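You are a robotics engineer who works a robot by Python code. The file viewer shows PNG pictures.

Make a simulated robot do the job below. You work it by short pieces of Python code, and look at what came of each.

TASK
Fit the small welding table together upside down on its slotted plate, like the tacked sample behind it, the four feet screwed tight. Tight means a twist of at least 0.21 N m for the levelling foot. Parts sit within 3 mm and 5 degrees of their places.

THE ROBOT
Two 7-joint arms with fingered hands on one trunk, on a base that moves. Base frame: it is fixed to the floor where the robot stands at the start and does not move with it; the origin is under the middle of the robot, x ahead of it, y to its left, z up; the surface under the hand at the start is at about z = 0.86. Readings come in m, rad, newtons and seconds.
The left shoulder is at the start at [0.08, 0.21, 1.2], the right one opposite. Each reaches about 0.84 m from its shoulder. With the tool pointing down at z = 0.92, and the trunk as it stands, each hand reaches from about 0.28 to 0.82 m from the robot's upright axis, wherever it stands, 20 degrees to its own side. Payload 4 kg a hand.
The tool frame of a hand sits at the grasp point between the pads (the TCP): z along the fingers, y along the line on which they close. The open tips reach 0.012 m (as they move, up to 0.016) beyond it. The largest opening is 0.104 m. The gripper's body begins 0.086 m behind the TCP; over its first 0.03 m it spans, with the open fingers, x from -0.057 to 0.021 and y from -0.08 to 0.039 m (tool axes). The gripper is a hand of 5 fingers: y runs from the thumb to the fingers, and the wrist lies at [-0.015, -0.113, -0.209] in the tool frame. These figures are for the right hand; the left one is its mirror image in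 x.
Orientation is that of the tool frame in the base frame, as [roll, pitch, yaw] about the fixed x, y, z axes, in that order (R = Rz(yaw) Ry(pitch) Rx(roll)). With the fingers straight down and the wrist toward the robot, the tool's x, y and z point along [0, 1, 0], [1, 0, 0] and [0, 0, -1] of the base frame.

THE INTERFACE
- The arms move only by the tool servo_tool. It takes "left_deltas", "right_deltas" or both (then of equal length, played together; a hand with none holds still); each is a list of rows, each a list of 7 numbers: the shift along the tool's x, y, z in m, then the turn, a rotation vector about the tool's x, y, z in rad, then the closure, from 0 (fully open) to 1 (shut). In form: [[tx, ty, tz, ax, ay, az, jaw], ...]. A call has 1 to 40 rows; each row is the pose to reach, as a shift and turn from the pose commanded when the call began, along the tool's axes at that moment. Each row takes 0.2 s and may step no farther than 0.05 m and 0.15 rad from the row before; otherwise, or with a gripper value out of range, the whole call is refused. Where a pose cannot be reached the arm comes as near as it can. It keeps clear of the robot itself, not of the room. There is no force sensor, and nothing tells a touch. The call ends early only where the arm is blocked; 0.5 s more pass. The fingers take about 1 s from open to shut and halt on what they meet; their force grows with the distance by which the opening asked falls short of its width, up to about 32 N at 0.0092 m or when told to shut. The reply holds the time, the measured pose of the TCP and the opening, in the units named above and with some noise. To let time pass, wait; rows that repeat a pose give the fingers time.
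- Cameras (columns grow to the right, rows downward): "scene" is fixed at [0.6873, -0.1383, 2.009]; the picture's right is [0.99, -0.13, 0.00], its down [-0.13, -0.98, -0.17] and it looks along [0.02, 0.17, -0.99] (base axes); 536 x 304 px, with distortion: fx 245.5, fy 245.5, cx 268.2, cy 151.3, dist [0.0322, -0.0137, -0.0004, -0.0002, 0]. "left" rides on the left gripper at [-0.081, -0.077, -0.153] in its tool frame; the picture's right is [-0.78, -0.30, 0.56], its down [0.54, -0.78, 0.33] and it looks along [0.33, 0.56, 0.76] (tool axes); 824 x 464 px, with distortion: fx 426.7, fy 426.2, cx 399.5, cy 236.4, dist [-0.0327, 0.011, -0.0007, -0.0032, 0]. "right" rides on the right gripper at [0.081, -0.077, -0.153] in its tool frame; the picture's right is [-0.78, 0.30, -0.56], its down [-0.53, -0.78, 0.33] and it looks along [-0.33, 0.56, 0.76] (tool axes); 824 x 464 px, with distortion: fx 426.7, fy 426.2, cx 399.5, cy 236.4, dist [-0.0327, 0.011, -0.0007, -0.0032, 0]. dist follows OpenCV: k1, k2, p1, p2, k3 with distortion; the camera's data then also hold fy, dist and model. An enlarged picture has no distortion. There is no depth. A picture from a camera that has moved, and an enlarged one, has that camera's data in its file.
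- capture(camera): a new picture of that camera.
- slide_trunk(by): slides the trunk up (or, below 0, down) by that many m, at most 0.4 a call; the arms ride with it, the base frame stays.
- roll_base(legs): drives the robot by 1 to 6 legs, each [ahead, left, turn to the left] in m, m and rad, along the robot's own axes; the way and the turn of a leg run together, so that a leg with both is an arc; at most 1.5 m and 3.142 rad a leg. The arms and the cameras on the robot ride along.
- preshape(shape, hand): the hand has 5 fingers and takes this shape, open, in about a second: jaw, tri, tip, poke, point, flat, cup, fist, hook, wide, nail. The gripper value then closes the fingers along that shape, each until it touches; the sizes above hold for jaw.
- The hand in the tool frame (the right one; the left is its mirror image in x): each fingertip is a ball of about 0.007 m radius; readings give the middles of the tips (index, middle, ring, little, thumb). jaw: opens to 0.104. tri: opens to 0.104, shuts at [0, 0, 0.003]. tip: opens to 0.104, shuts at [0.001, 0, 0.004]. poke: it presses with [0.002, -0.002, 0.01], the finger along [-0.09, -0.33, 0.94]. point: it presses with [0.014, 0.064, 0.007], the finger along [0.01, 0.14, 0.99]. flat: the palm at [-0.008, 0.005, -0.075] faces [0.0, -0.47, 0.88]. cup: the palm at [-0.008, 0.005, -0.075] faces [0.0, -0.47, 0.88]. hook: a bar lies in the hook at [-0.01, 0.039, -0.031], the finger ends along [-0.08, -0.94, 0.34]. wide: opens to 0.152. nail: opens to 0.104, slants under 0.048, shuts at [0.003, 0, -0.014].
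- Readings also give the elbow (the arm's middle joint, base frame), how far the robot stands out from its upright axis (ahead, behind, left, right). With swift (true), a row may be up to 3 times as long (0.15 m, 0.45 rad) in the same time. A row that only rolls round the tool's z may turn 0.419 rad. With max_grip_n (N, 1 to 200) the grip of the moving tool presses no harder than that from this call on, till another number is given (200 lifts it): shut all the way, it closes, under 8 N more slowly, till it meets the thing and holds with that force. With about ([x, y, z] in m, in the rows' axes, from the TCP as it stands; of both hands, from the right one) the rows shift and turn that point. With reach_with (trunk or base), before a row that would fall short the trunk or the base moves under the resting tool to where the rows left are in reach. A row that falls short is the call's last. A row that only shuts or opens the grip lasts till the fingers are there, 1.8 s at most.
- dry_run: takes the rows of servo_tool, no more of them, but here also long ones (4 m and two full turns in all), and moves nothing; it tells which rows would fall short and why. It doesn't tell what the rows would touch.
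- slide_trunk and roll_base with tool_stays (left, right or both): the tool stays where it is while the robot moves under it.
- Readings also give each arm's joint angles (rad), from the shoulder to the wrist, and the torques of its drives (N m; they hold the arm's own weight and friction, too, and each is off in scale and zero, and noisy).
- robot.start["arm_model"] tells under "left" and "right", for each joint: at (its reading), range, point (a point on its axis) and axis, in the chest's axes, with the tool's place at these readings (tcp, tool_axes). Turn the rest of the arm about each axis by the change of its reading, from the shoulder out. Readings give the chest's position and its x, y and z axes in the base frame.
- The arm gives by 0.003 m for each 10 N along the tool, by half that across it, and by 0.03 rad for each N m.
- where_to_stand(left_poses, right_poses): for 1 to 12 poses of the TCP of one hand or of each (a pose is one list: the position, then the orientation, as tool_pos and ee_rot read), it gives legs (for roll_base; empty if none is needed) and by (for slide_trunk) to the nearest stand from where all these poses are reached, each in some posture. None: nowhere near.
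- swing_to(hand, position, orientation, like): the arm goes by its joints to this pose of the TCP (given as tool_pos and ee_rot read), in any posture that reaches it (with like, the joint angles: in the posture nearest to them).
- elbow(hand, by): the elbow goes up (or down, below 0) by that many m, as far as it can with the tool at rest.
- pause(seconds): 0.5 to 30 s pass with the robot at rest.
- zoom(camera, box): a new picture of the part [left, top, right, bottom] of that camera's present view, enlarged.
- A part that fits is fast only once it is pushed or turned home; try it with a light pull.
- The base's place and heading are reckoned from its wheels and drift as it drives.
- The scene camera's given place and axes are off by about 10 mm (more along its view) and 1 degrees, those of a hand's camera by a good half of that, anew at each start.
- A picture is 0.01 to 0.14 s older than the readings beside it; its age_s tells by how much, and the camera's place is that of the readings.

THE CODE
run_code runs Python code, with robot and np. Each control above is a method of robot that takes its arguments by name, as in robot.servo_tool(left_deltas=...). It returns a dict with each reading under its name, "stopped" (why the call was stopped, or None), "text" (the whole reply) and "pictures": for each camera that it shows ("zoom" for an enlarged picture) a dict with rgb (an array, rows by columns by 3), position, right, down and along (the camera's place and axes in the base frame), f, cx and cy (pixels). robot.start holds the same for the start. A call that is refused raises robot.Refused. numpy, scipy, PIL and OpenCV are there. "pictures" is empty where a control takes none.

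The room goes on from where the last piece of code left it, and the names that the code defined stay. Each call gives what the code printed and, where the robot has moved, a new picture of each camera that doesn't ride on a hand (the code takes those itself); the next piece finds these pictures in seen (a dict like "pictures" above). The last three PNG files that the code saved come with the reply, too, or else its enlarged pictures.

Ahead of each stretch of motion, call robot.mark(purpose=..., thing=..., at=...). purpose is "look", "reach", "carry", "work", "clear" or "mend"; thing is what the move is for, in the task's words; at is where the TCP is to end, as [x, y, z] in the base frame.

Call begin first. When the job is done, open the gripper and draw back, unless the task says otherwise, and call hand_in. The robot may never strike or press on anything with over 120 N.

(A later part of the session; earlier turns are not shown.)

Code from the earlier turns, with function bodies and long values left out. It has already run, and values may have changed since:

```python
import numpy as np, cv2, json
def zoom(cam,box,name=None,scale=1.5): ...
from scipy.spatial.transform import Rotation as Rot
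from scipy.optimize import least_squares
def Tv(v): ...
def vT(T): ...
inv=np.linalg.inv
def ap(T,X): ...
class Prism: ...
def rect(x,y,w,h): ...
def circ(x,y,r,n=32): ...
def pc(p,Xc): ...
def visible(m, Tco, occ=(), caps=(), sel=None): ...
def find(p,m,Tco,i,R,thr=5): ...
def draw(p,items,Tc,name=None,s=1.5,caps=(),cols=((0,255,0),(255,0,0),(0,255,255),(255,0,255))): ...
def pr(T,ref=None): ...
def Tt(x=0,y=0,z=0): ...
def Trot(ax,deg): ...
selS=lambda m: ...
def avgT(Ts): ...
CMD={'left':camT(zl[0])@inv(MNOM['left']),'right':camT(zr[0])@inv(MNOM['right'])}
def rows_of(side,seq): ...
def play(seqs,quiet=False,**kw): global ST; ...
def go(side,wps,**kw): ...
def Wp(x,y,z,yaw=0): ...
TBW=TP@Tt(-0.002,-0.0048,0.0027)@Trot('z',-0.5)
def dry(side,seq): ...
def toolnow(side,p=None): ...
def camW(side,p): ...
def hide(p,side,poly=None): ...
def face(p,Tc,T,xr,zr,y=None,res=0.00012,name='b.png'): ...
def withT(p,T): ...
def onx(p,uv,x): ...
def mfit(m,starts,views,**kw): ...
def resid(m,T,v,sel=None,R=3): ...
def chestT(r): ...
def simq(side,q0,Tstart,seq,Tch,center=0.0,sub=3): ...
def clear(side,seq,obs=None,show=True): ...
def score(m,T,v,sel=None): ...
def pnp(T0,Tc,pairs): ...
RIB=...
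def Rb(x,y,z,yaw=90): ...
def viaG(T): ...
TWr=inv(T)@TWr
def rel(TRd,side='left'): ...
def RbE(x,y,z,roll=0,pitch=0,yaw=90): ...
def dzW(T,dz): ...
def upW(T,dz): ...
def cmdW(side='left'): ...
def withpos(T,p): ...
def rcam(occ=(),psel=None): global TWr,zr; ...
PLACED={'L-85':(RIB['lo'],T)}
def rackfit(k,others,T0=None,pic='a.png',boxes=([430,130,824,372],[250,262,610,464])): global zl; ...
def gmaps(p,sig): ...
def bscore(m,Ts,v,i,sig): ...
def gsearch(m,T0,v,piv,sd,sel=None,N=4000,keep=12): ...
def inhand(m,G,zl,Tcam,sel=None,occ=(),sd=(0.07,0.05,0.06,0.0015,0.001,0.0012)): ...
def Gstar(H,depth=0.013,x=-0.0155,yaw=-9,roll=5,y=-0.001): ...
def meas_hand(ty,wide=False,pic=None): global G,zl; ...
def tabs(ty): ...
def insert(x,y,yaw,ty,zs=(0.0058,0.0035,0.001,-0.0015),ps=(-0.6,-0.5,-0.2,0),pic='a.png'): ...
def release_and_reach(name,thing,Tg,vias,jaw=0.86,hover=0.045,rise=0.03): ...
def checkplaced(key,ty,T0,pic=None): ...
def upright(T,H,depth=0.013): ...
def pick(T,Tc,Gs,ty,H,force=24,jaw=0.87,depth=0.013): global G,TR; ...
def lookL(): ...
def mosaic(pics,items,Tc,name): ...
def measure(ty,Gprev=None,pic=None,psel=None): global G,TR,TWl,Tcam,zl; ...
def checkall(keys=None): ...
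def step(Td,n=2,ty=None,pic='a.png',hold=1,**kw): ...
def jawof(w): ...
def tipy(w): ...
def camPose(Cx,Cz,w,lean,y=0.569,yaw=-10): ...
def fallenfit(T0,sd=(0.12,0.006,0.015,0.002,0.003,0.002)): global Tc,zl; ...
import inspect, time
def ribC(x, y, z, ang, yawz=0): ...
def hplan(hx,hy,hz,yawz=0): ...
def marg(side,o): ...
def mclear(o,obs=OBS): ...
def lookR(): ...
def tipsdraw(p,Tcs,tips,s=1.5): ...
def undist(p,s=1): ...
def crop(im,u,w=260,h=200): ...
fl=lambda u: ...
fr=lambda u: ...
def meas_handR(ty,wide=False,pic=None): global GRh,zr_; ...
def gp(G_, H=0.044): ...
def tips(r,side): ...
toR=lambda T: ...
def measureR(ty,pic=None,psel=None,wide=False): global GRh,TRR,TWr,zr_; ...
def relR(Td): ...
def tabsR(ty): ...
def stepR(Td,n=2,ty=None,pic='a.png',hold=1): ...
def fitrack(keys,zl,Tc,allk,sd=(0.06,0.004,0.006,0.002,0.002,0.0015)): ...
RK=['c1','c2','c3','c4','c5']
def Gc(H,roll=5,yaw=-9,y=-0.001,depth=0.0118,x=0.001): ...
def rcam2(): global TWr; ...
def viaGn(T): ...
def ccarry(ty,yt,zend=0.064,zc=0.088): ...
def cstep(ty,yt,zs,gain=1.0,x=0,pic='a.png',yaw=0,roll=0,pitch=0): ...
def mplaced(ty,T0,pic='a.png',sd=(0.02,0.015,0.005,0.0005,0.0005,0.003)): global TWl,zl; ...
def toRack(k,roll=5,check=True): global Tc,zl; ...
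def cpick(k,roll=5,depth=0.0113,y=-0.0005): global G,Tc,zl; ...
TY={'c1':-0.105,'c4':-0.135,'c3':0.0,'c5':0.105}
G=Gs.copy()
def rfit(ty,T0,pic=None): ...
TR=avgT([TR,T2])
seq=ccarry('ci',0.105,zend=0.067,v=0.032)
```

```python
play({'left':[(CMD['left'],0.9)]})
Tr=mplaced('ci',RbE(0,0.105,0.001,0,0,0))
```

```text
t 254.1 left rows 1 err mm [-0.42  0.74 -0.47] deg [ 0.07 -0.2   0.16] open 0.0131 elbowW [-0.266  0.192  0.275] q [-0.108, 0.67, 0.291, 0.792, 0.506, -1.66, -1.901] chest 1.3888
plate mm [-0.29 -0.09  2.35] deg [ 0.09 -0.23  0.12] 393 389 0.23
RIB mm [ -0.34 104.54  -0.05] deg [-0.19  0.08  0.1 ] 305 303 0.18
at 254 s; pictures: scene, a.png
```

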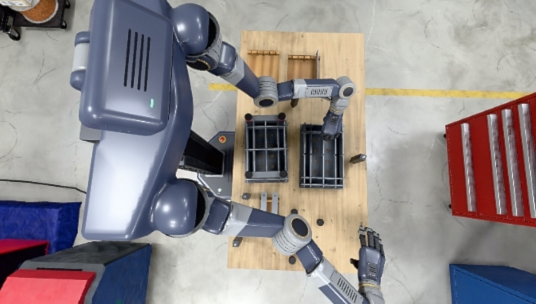

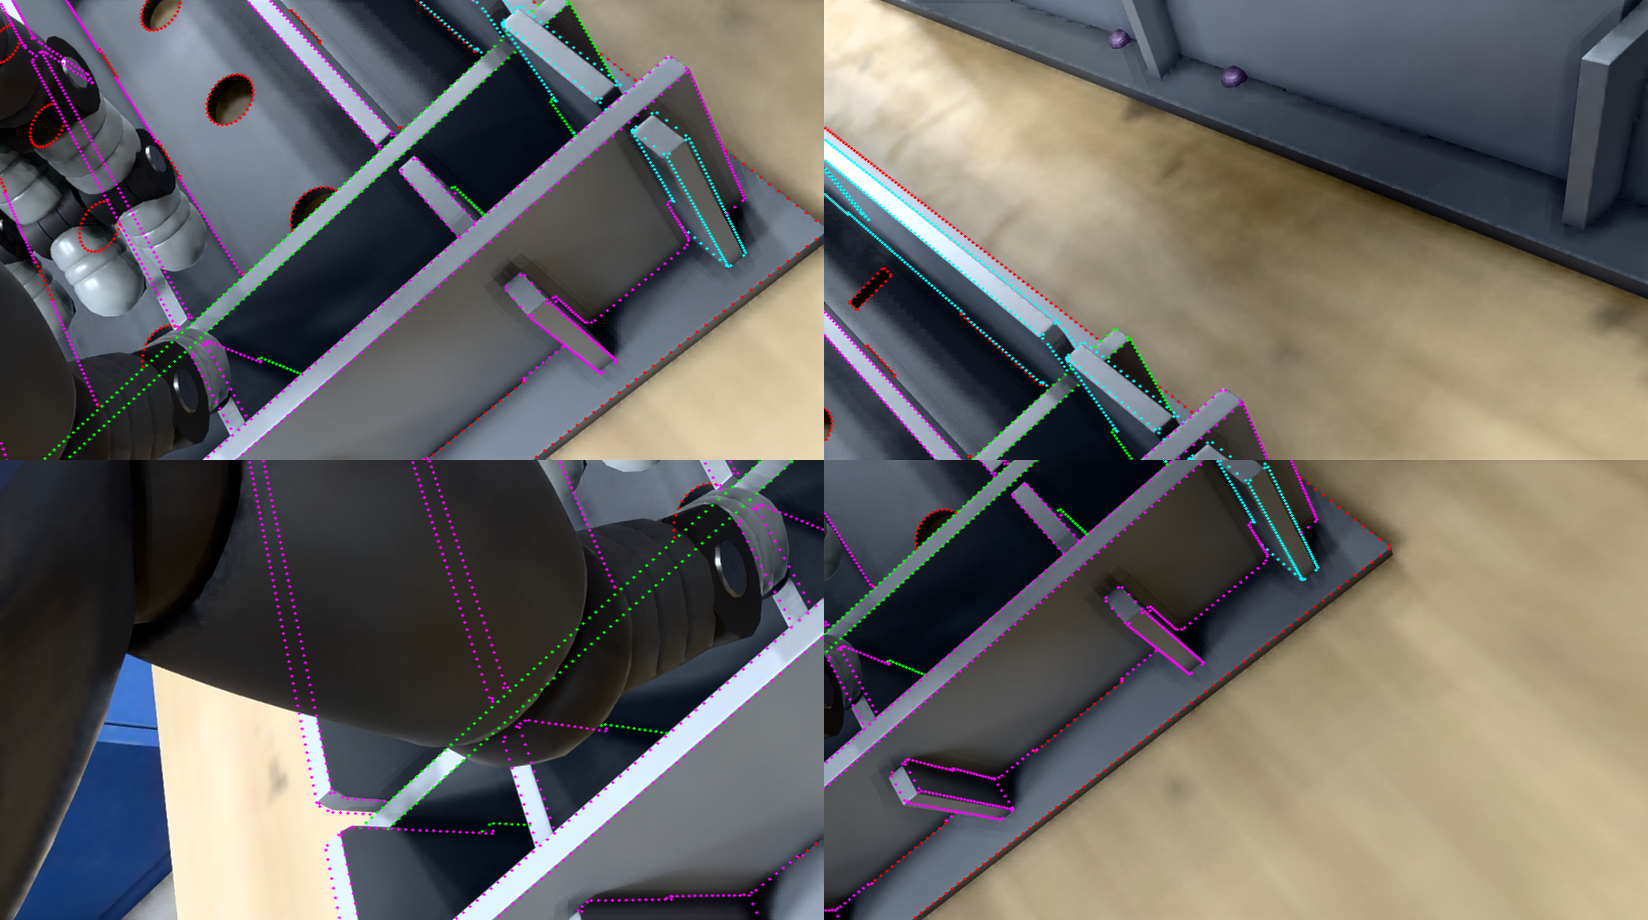

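```python
PLACED['C+105']=(RIB['ci'],RbE(-0.0003,0.1046,0,0,0,0.1)); RK.remove('c3')
toRack('c5',roll=5)
```

```text
rows 18 min clear 0.105 at 17 min margin 0.28 end q [ 0.13  0.35  0.71  1.35  0.4  -1.22 -1.1 ] elbow [-0.348  0.212  0.235]
(np.float64(0.28), 2, 5, np.float64(0.78))
leg 0.075 z [0.06  0.077 0.087 0.09  0.094 0.097 0.101 0.104 0.103 0.101 0.099 0.097 0.094 0.092 0.09  0.088 0.075 0.069]
t 258.1 left rows 18 err mm [ 0.14 -1.63  0.86] deg [-0.1  -0.17  0.39] open 0.0146 elbowW [-0.353  0.213  0.235] q [0.141, 0.337, 0.705, 1.36, 0.412, -1.23, -1.101] chest 1.3898
c5 mm [-29.75 410.68   8.79] deg [ 0.44 -0.4  89.88] 574 561 0.33 top [-29.4 410.4  52.8]
at 258 s; pictures: scene, a.png
```

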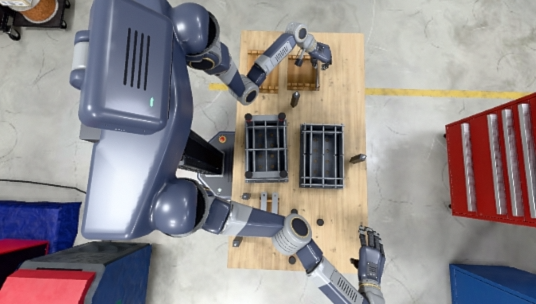

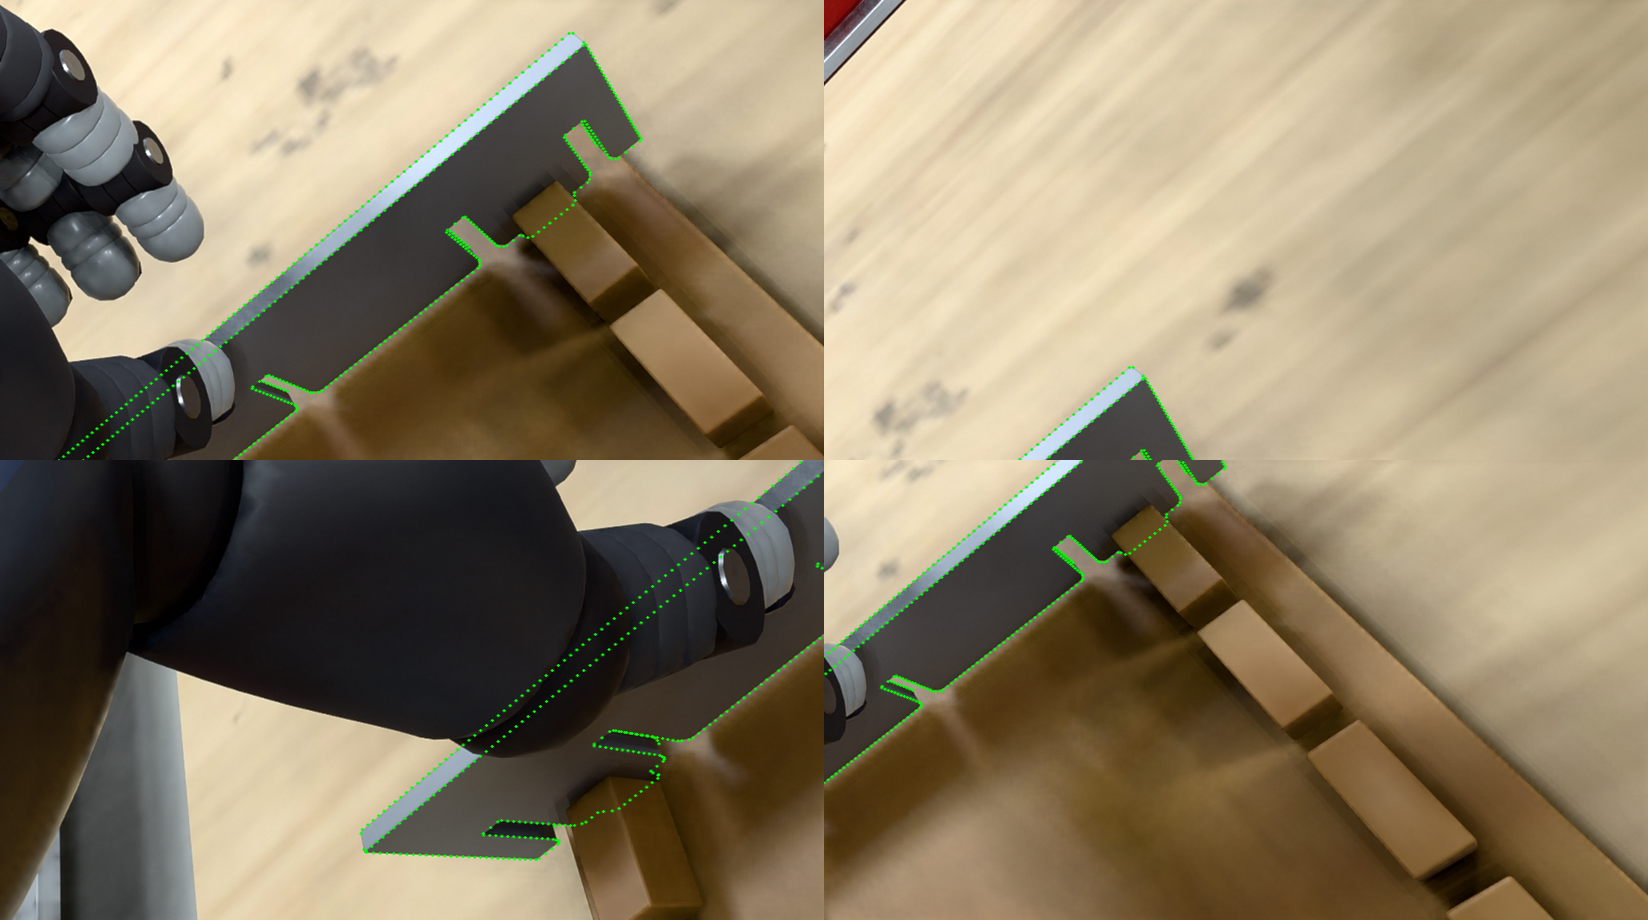

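```python
cpick('c5',roll=5,depth=0.013,F=17)
d=float(gp(G,0.044).split()[-1]); assert d>10.4
seq=ccarry('ci',0.0,zend=0.066,v=0.03)
play({'left':seq})
measure('ci',pic='a.png'); tabs('ci'); print(gp(G,0.044))
```

```text
step [ 1.1 -4.4 24.5]
c5 mm [-29.4  409.86   9.71] deg [ 0.39 -0.43 89.89] 461 453 0.33 top [-29.1 409.5  53.7]
mm [-0.24 -2.83 34.65] deg [-175.17   -0.33   -8.75] notch x 0.3 y -0.2 depth 12.2
in hand mm [-0.17 -2.5  34.32] deg [-174.46   -0.37   -8.74] 609 582 0.34
notch x 0.5 y 0.5 depth 12.5 [[-6.3, 7.8, 3.4], [11.1, 6.3, 2.8], [27.5, 3.7, -0.3], [42.6, 3.6, -12.1], [0.0, -7.4, 2.8]]
in hand mm [ 0.89 -1.58 34.15] deg [-174.9     1.36  -11.43] 614 583 0.4
notch x 0.7 y 1.3 depth 12.7 [[-5.1, 7.2, 5.0], [11.1, 6.3, 2.8], [28.2, 2.7, 0.0], [42.6, 3.6, -12.1], [0.2, -5.9, 3.7]]
rows 21 min clear 0.108 at 0 min margin 0.22 end q [-0.29  0.74  0.25  0.82  0.57 -1.62 -1.66] elbow [-0.258  0.156  0.287]
(np.float64(0.22), 12, 5, np.float64(0.39))
leg 0.085 z [0.044 0.057 0.075 0.085 0.086 0.088 0.089 0.089 0.089 0.089 0.088 0.088 0.087 0.087 0.086 0.085 0.084 0.081 0.075 0.066 0.062]
x [-0.026 -0.026 -0.025 -0.02  -0.012 -0.004  0.002  0.005  0.006  0.007  0.007  0.008  0.007  0.006  0.005  0.003  0.001  0.     0.     0.     0.   ]
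t 266.8 left rows 21 err mm [-3.15  0.25  0.6 ] deg [ 0.08 -0.39  0.14] open 0.0 elbowW [-0.263  0.155  0.284] q [-0.302, 0.723, 0.257, 0.85, 0.564, -1.635, -1.651] chest 1.3894
in hand mm [-0.34 -0.07 34.88] deg [-177.82   -0.62   -6.63] 450 432 0.27
plate mm [-0.47  1.54  1.99] deg [ 0.39 -0.36  0.04] 571 550 0.27 [0.52 0.42 0.11 0.01 0.01 0.03]
RIB mm [-2.99 -1.09 63.04] deg [-3.18  2.24 -5.16]
tabs [(-79.82, 5.61, 61.66), (73.44, -8.24, 55.64)]
notch x 0.1 y 1.1 depth 12.1
at 267 s; pictures: scene, a.png
```

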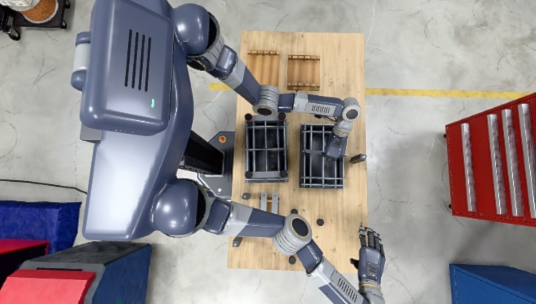

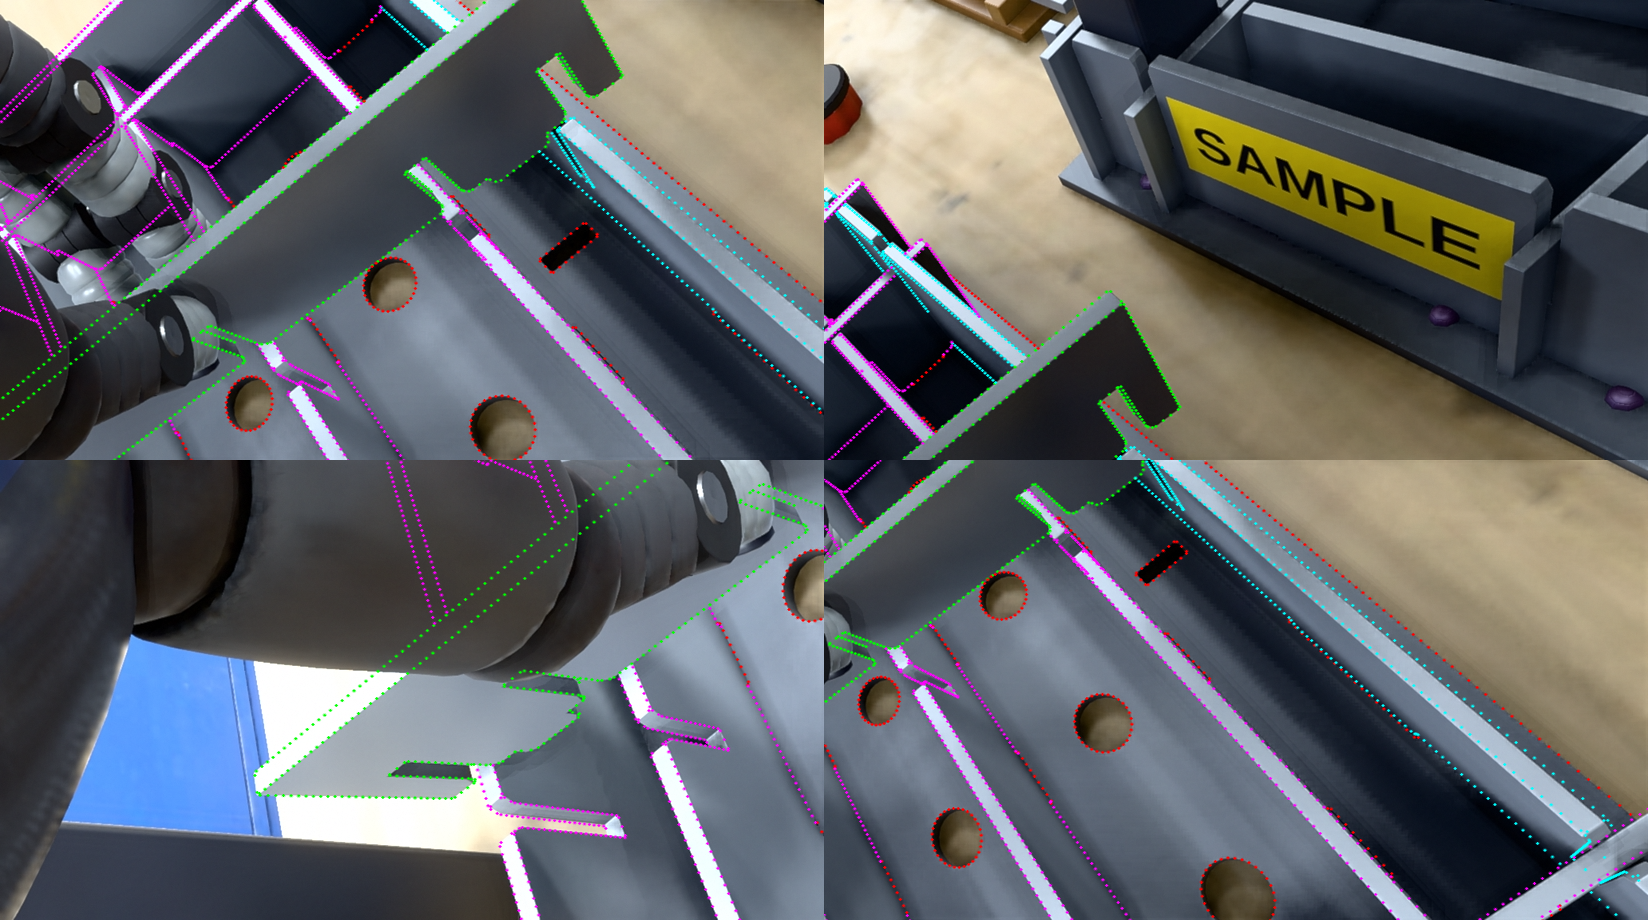

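```python
s0=rel(avgT([TR,RbE(0,0,0.064,0,0,0)])); 
e=Rot.from_matrix(TR[:3,:3]).as_euler('xyz',degrees=True)
s=[(s0,1)]+[(rel(RbE(0,0,z,0,0,0)),1) for z in (0.061,0.053,0.043,0.0375)]
r=play({'left':s},quiet=True); measure('ci',pic='a.png'); tabs('ci'); print(gp(G,0.044))
```

```text
in hand mm [-0.56 -0.02 34.92] deg [-177.97   -0.77   -7.08] 396 381 0.25
plate mm [ 0.35 -1.15  2.28] deg [ 0.33 -0.42  0.04] 457 440 0.33 [0.45 0.62 0.11 0.01 0.02 0.03]
RIB mm [ 0.92  0.09 38.34] deg [-0.32 -0.15  0.34]
tabs [(-76.06, -0.4, 33.74), (77.93, 0.52, 34.14)]
notch x 0.0 y 1.0 depth 12.1
at 268 s; pictures: scene, a.png
```

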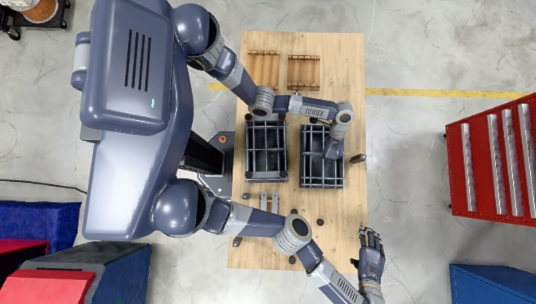

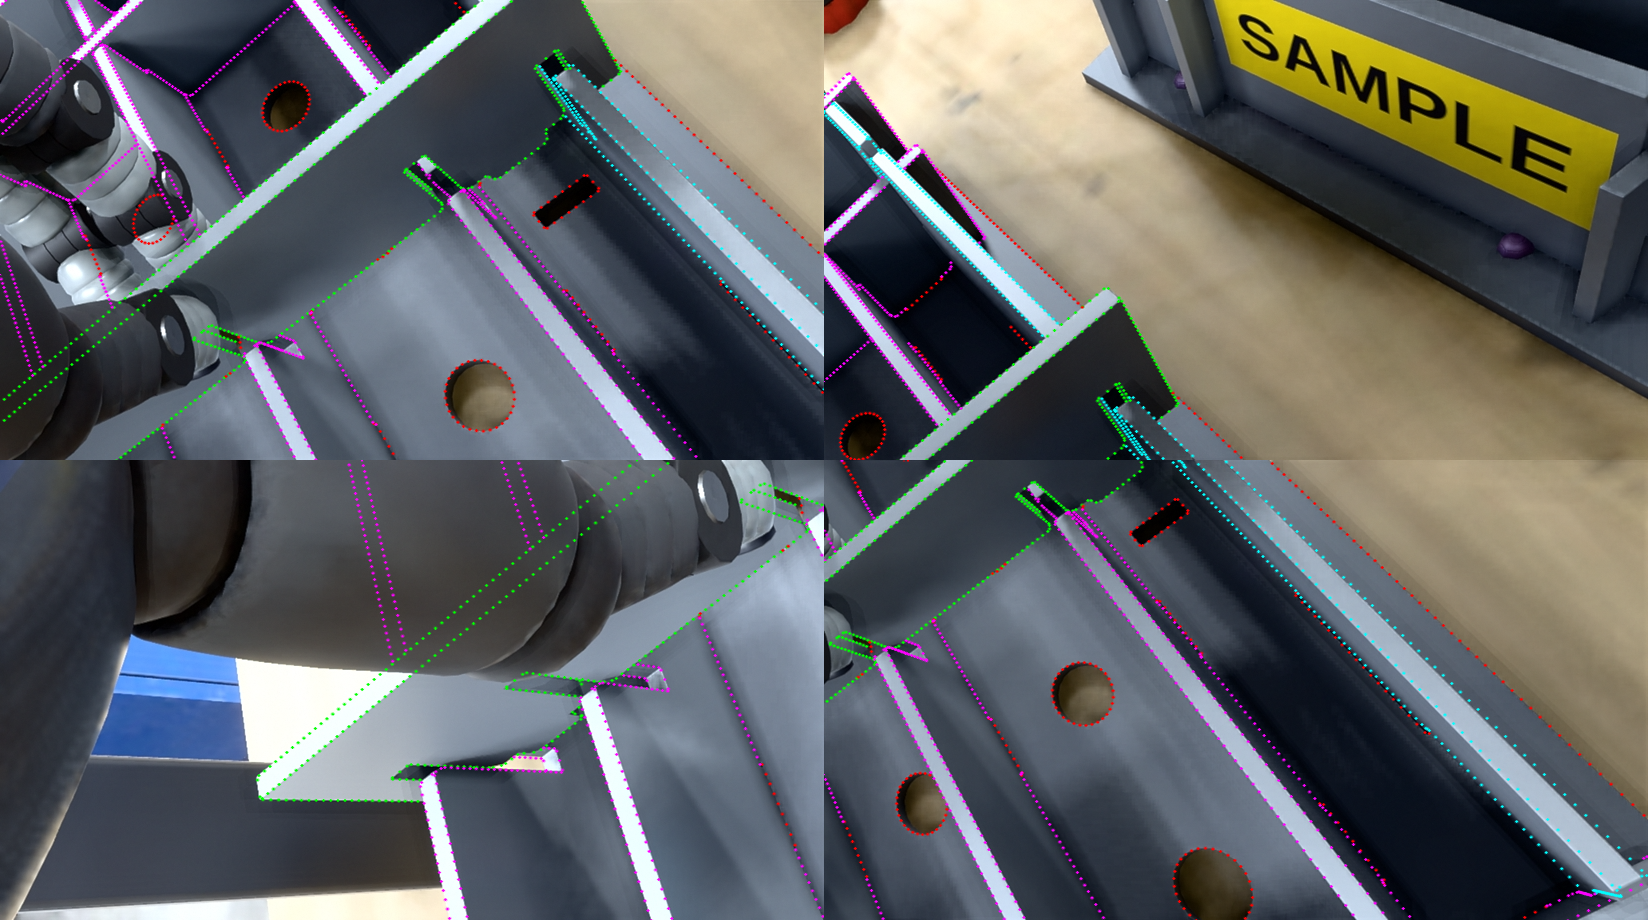

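```python
robot.mark(purpose='work',thing='inner cross rib (slide home)',at=[float(a) for a in rel(RbE(0,0,0.0165,0,0,0))[:3,3]])
cstep('ci',0.0,[0.034,0.028,0.022,0.018,0.0165],gain=1.0); print(gp(G,0.044))
```

```text
t 269.4 err mm [-0.86  0.44 -2.07] deg [ 0.26 -0.11 -0.12] [[-8.7, 6.7, 4.4], [11.4, 6.2, 4.6], [27.3, 2.5, -0.4], [42.6, 3.6, -12.1], [-1.3, -6.5, 3.3]]
in hand mm [-0.73  0.09 34.78] deg [-178.6    -0.8    -6.95] 303 291 0.16
plate mm [-0.92 -0.03  0.61] deg [ 0.19 -0.22 -0.  ] 394 387 0.35 [0.43 0.59 0.11 0.01 0.02 0.03]
RIB mm [ 0.28 -0.22 18.1 ] deg [-0.4  -0.09  0.25]
tabs [(-76.71, -0.59, 13.58), (77.29, 0.08, 13.82)]
notch x -0.2 y 0.8 depth 12.2
at 269 s; pictures: scene, a.png
```

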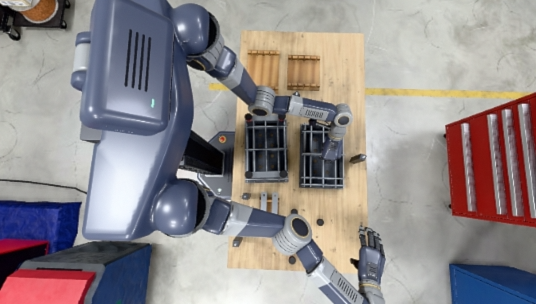

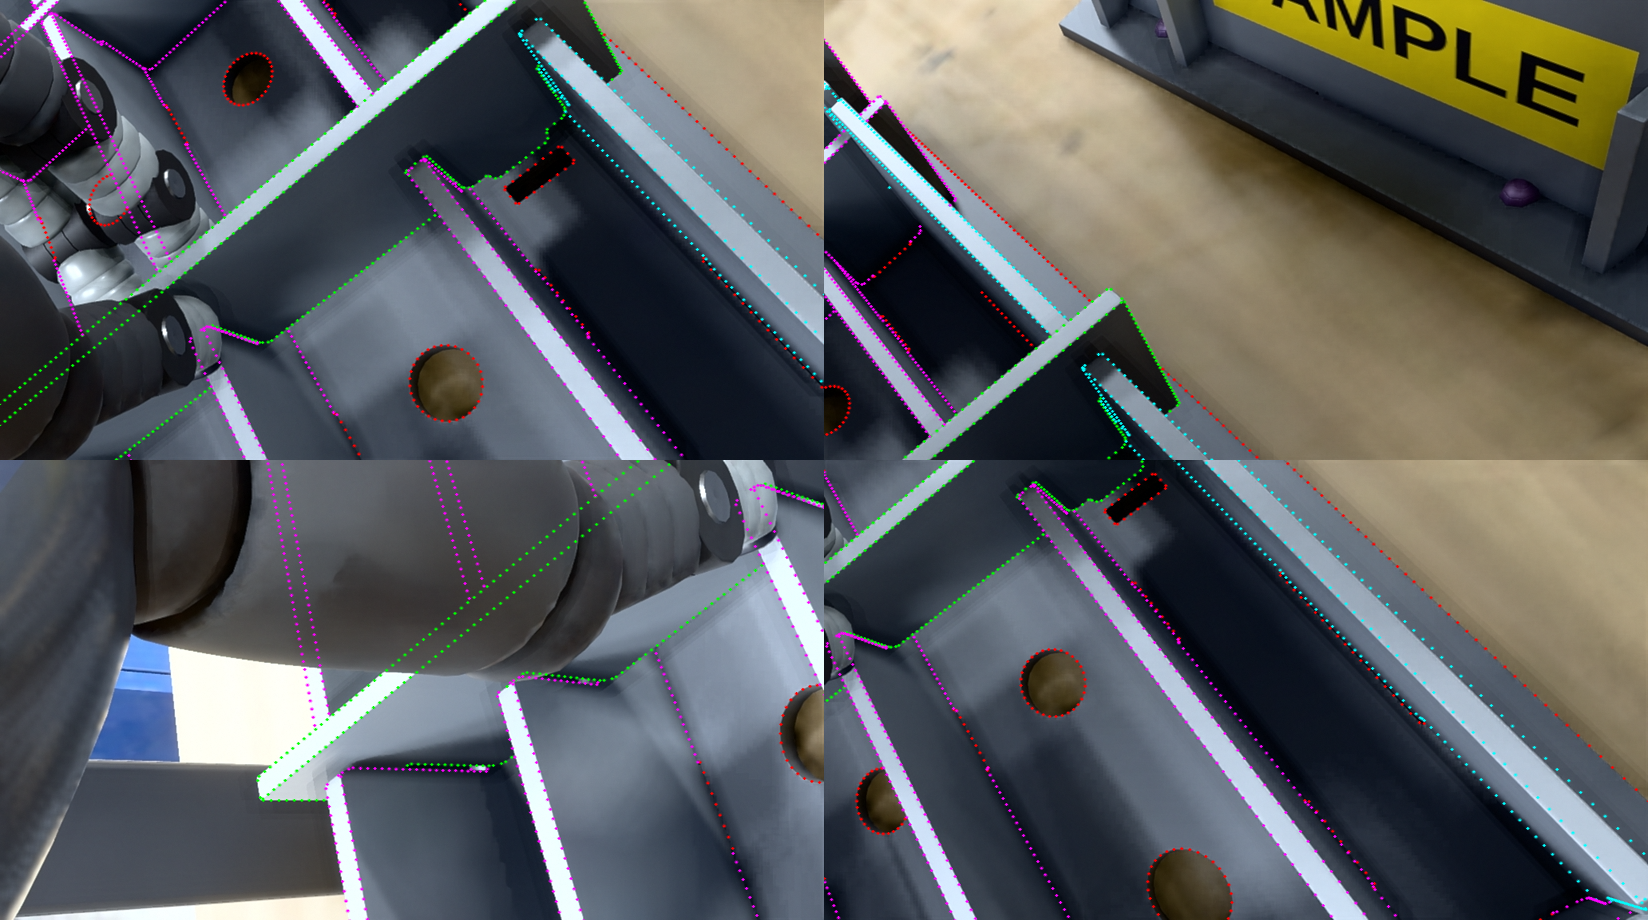

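```python
play({'left':[(CMD['left'],0.89)]})
Tr=mplaced('ci',RbE(0,0,0.001,0,0,0))
```

```text
t 270.9 left rows 1 err mm [-0.87  0.43 -1.77] deg [ 0.38 -0.11 -0.12] open 0.0154 elbowW [-0.277  0.157  0.271] q [-0.328, 0.66, 0.246, 0.822, 0.524, -1.457, -1.634] chest 1.3881
plate mm [-1.14  0.17  1.11] deg [ 0.22 -0.22 -0.01] 383 369 0.34
RIB mm [-0.27 -0.54 -0.43] deg [-0.44  0.16  0.18] 310 309 0.14
at 271 s; pictures: scene, a.png
```

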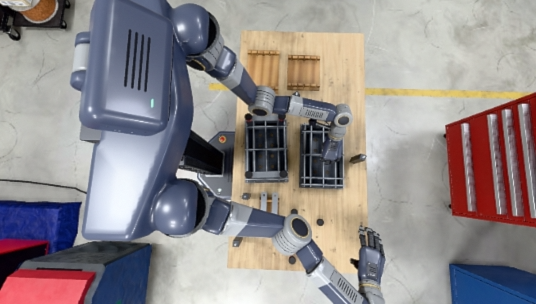

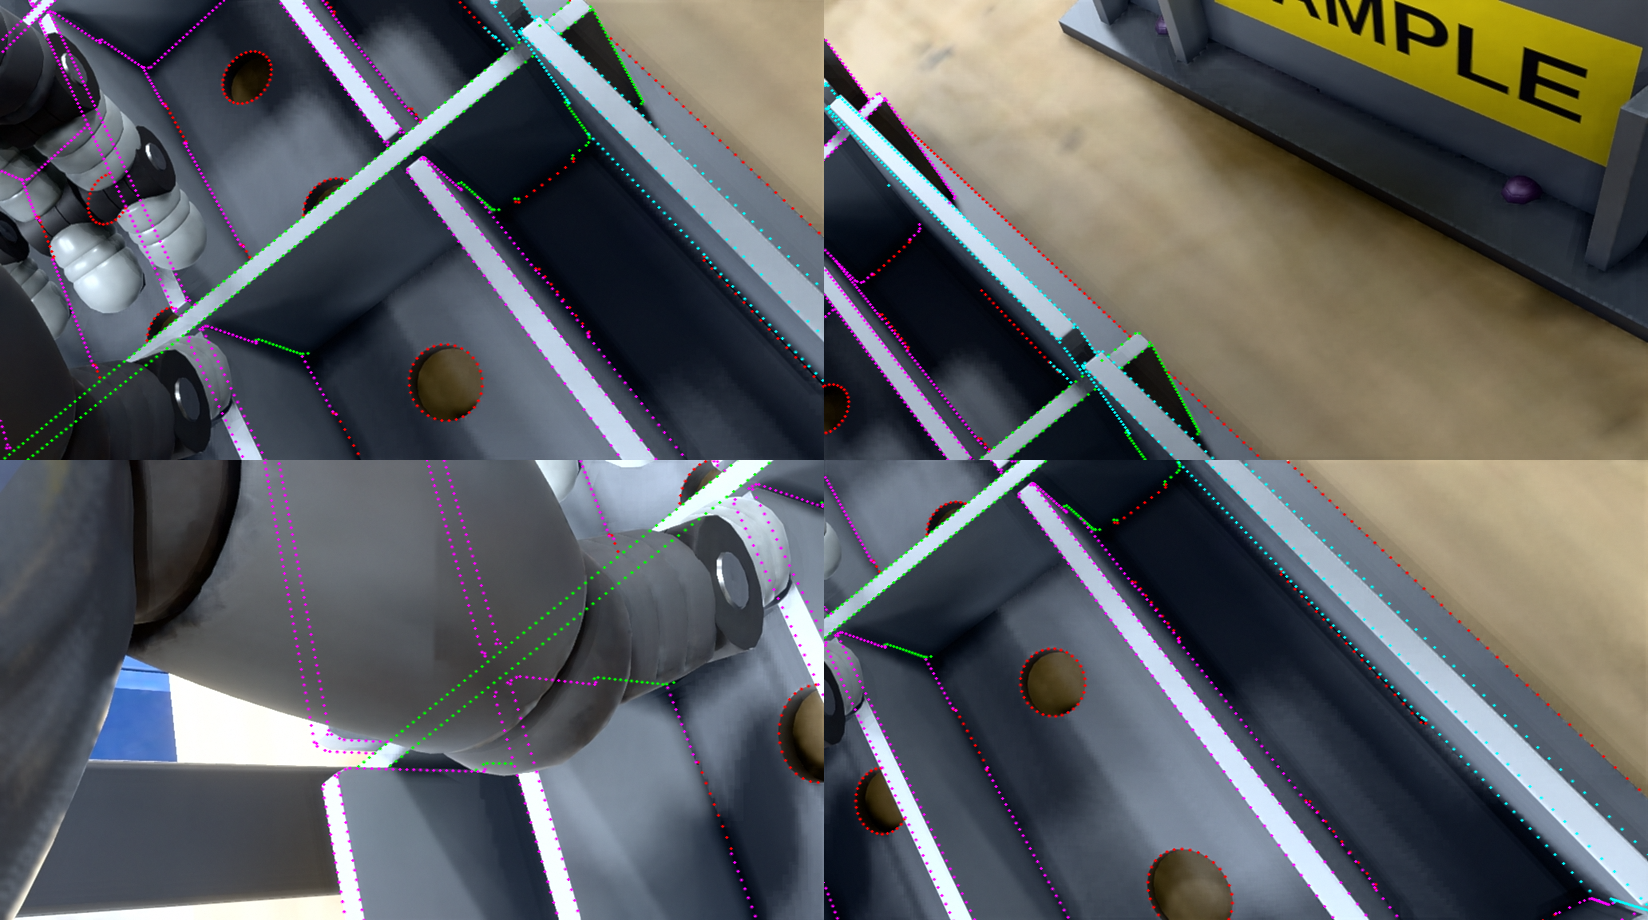

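```python
PLACED['C0']=(RIB['ci'],RbE(-0.0002,-0.0004,0,0,0,0.1))
zb=zoom('right',[280,110,400,230],'a.png',1.5); zs=zoom('right',[340,120,390,160],'b.png',1.5)
p=zoom('scene',[220,20,380,280],'c.png',1.5)
print(pr(TWr)); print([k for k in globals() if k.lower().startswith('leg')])
```

```text
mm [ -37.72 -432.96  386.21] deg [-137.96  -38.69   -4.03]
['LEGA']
at 271 s; pictures: a.png, b.png, c.png
```

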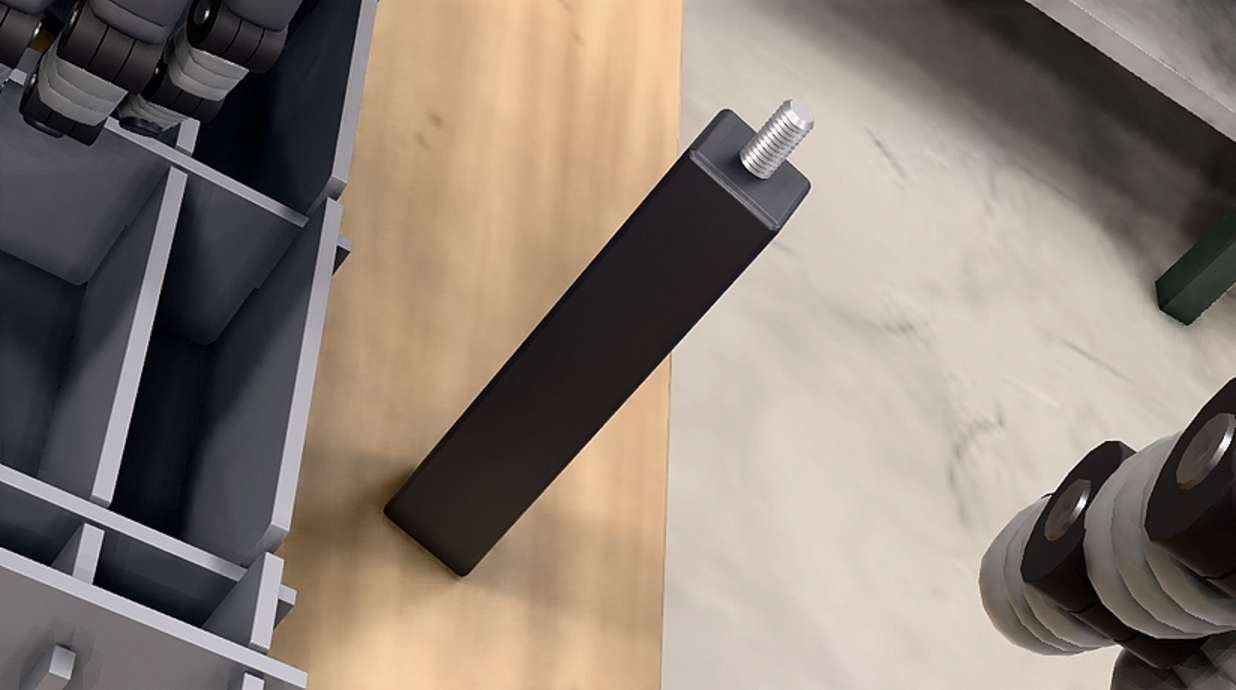

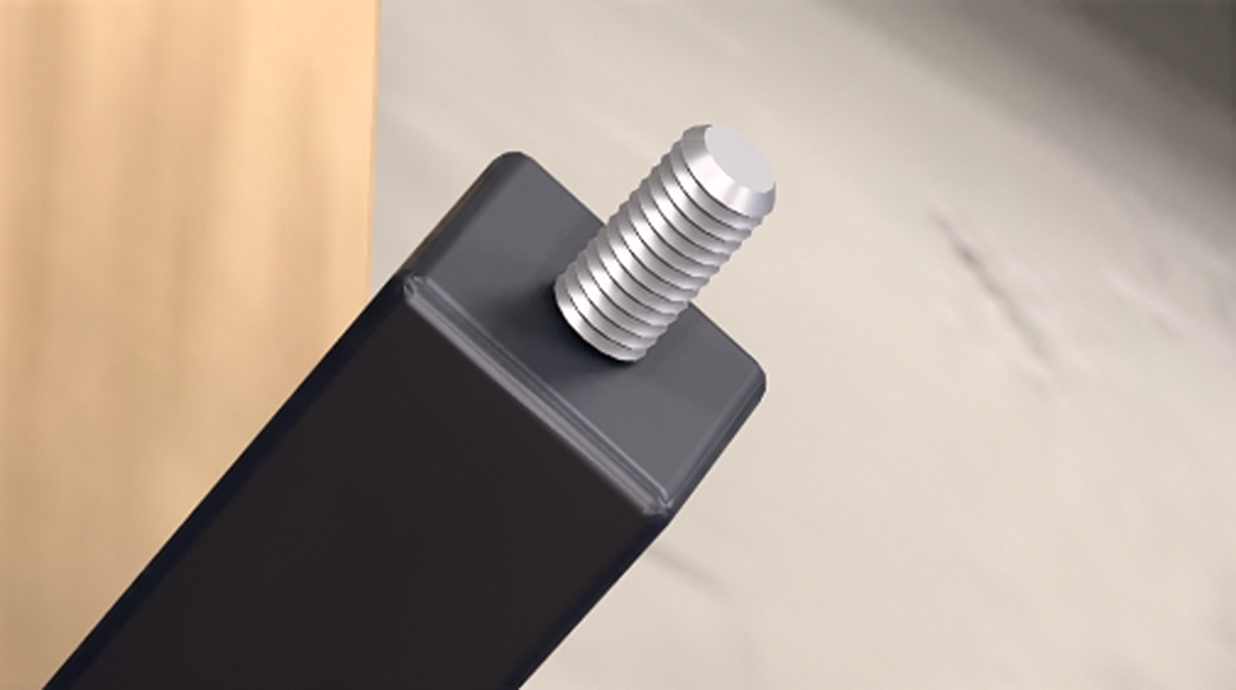

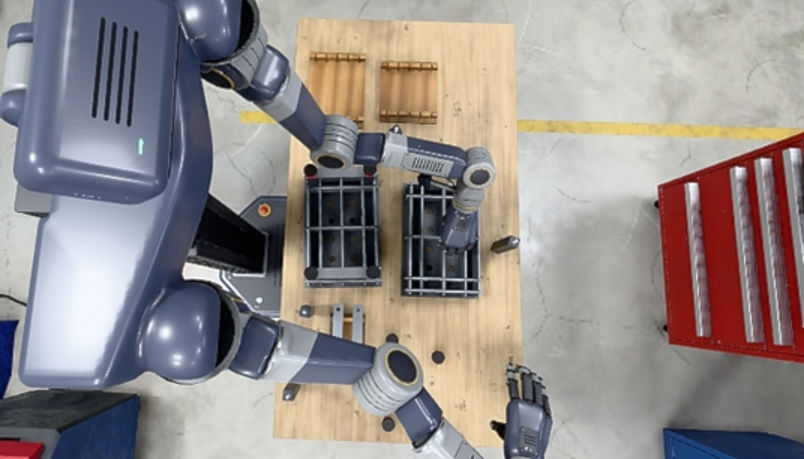

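```python
class VM:
    def __init__(s,P,D,c):
        s.P=np.array(P); s.D=np.array(D); v=c-s.P; s.N1=s.N2=v/np.linalg.norm(v,axis=1)[:,None]
    def blocks(s,X,c): return np.zeros(len(X),bool)
LP=dict(w=0.025,L=0.131,r=0.0015,sr=0.0039,sl=0.017)
def cylsil(c,r,z0,z1,n=10,o=(0,0)):
    d=c[:2]-o; dist=np.linalg.norm(d); a=np.arctan2(d[1],d[0]); b=np.arccos(r/dist); P=[];D=[]
    for s in (1,-1):
        for z in np.linspace(z0,z1,n): P.append([o[0]+r*np.cos(a+s*b),o[1]+r*np.sin(a+s*b),z]); D.append([0,0,1])
    return P,D
def arc(c,r,z,a0,a1,n,o=(0,0)):
    a=np.arctan2(c[1]-o[1],c[0]-o[0])+np.radians(np.linspace(a0,a1,n)); return np.c_[o[0]+r*np.cos(a),o[1]+r*np.sin(a),np.full(n,z)].tolist(),np.c_[-np.sin(a),np.cos(a),0*a].tolist()
def legVM(c,stud=True,zmin=-1,zmax=1,**kw):
    q=dict(LP,**kw); a=q['w']/2-q['r']; r=q['r']; L=q['L']; P=[];D=[]; E=np.eye(3); ed=[]
    for sx in(1,-1):
        for sy in(1,-1): ed.append((np.array([sx*a,sy*a,r]),np.array([sx*a,sy*a,L-r]),sx*E[0],sy*E[1]))
        for z,sz in((r,-1),(L-r,1)):
            ed.append((np.array([sx*a,-a,z]),np.array([sx*a,a,z]),sx*E[0],sz*E[2])); ed.append((np.array([-a,sx*a,z]),np.array([a,sx*a,z]),sx*E[1],sz*E[2]))
    for A,B,n1,n2 in ed:
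        v=c-(A+B)/2
        if (v@n1>r)==(v@n2>r): continue
        l=np.linalg.norm(B-A); d=(B-A)/l
        for t in np.linspace(0.0005,l-0.0005,int(l/(0.0015 if l>0.05 else 0.0008))):
            p=A+d*t; u=np.cross(d,c-p); u/=np.linalg.norm(u); u*=np.sign(u@(n1+n2)); P.append(p+r*u); D.append(d)
    if stud:
        p,d=cylsil(c,q['sr'],L+0.002,L+q['sl']-0.002,12); P+=p; D+=d
        p,d=arc(c,0.0032,L+q['sl'],120,240,8); P+=p; D+=d
    P=np.array(P); D=np.array(D); k=(P[:,2]>zmin)&(P[:,2]<zmax)
    return VM(P[k],D[k],c)
LEGP=Prism([rect(0,0,25,25)] if rect.__code__.co_argcount==4 else None,0,131)
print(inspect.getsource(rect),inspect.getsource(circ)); print(LEGP.P.min(0),LEGP.P.max(0))
def fitv(mk,T0,views,Rs=(8,5,3,2,2),prior=None,thr=4,Tp=None):
    # view-dependent outline models; mk(camera position in object frame)->model
    T=T0.copy(); Tp=T0 if Tp is None else Tp
    for R in Rs:
        M=[]
        for v in views:
            Ti=inv(v['T']); m=mk((inv(T)@v['T'])[:3,3]); i=visible(m,Ti@T,[(o,Ti@To) for o,To in v.get('occ',())],[(ap(Ti,a),ap(Ti,b),r) for a,b,r in v.get('caps',())])
            for p in v['pics']:
                j,uv,n=find(p,m,Ti@T,i,R,thr)
                if len(j): M.append((p,Ti,m.P[j],uv,n,v.get('w',1)))
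        def rs(x):
            Tx=T@Tv(x); r=[w*((pc(p,ap(Ti@Tx,P))-uv)*n).sum(1) for p,Ti,P,uv,n,w in M]
            if prior is not None: r.append(vT(inv(Tp)@Tx)/prior*0.3)
            return np.concatenate(r)
        s=least_squares(rs,np.zeros(6),loss='cauchy',f_scale=max(0.4,R/6),x_scale=np.array([1,1,1,.1,.1,.1])*1e-2); T=T@Tv(s.x)
    r=s.fun; sg=1.48*np.median(np.abs(r)); cov=np.linalg.pinv(s.jac.T@s.jac)*sg**2
    return T,dict(n=len(r),inl=int((np.abs(r)<1).sum()),sg=round(float(sg),2),sd=np.round(np.sqrt(np.diag(cov))*1e3,2))
def searchv(mk,T0,views,piv,sd,prior=None,Rs=(6,4,3,2,2),thr=4):
    m=mk((inv(T0)@views[0]['T'])[:3,3]); best=None
    for Ts in gsearch(m,T0,views[0],np.array(piv),sd)+[T0]:
        try: T,info=fitv(mk,Ts,views,Rs=Rs,prior=prior,Tp=T0,thr=thr)
        except ValueError: continue
        sc=info['inl']-30*info['sg']
        if best is None or sc>best[0]: best=(sc,T,info)
    return best[1],best[2]
def drawv(p,mk,T,Tc,name=None,s=1.5,others=()): return draw(p,[(mk((inv(T)@Tc)[:3,3]),T)]+list(others),Tc,name,s)
rcam(list(PLACED.values()))
T0=RbE(0.146,-0.016,-0.005,0,0,-23); v=dict(pics=[zb],T=TWr); STAND=np.array([2e-4,2e-4,10,1,1,1e-5])
TB,info=searchv(legVM,T0,[v],[0,0,0.06],(0.001,0.001,0.08,0.003,0.003,0.0003),prior=STAND); print(pr(TB),info)
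for kw in [dict(L=0.13),dict(L=0.131),dict(L=0.132),dict(L=0.129),dict(w=0.0245,L=0.13),dict(w=0.0255,L=0.13),dict(r=0.001,L=0.13),dict(r=0.002,L=0.13)]:
    T,info=fitv(lambda c:legVM(c,**kw),TB,[v],Rs=(4,3,2,2),prior=STAND,Tp=T0); print(kw,pr(T),info['n'],info['inl'],info['sg'])
drawv(zb,legVM,TB,TWr,'a.png'); drawv(zs,legVM,TB,TWr,'b.png')
```

```text
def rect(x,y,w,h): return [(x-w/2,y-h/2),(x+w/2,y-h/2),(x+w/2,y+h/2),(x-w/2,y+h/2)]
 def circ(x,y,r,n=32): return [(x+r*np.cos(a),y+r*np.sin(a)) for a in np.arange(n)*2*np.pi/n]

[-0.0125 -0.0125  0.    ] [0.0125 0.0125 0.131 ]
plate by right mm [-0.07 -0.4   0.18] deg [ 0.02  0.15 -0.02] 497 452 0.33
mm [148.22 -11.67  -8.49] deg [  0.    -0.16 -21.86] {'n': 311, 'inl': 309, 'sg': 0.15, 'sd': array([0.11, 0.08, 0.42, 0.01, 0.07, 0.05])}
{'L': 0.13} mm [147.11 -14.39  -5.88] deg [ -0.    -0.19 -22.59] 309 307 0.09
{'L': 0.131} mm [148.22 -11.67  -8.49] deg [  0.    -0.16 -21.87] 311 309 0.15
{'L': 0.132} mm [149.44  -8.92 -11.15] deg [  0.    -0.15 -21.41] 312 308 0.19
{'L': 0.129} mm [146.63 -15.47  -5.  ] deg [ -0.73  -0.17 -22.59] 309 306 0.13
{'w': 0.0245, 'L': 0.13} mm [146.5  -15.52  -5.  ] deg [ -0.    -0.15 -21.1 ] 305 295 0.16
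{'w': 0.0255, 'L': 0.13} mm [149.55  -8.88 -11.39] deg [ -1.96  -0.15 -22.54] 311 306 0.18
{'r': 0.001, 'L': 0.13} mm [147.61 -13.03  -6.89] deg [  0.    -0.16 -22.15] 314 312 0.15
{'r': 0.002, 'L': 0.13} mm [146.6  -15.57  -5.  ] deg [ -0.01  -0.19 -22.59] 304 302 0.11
at 271 s; pictures: a.png, b.png
```

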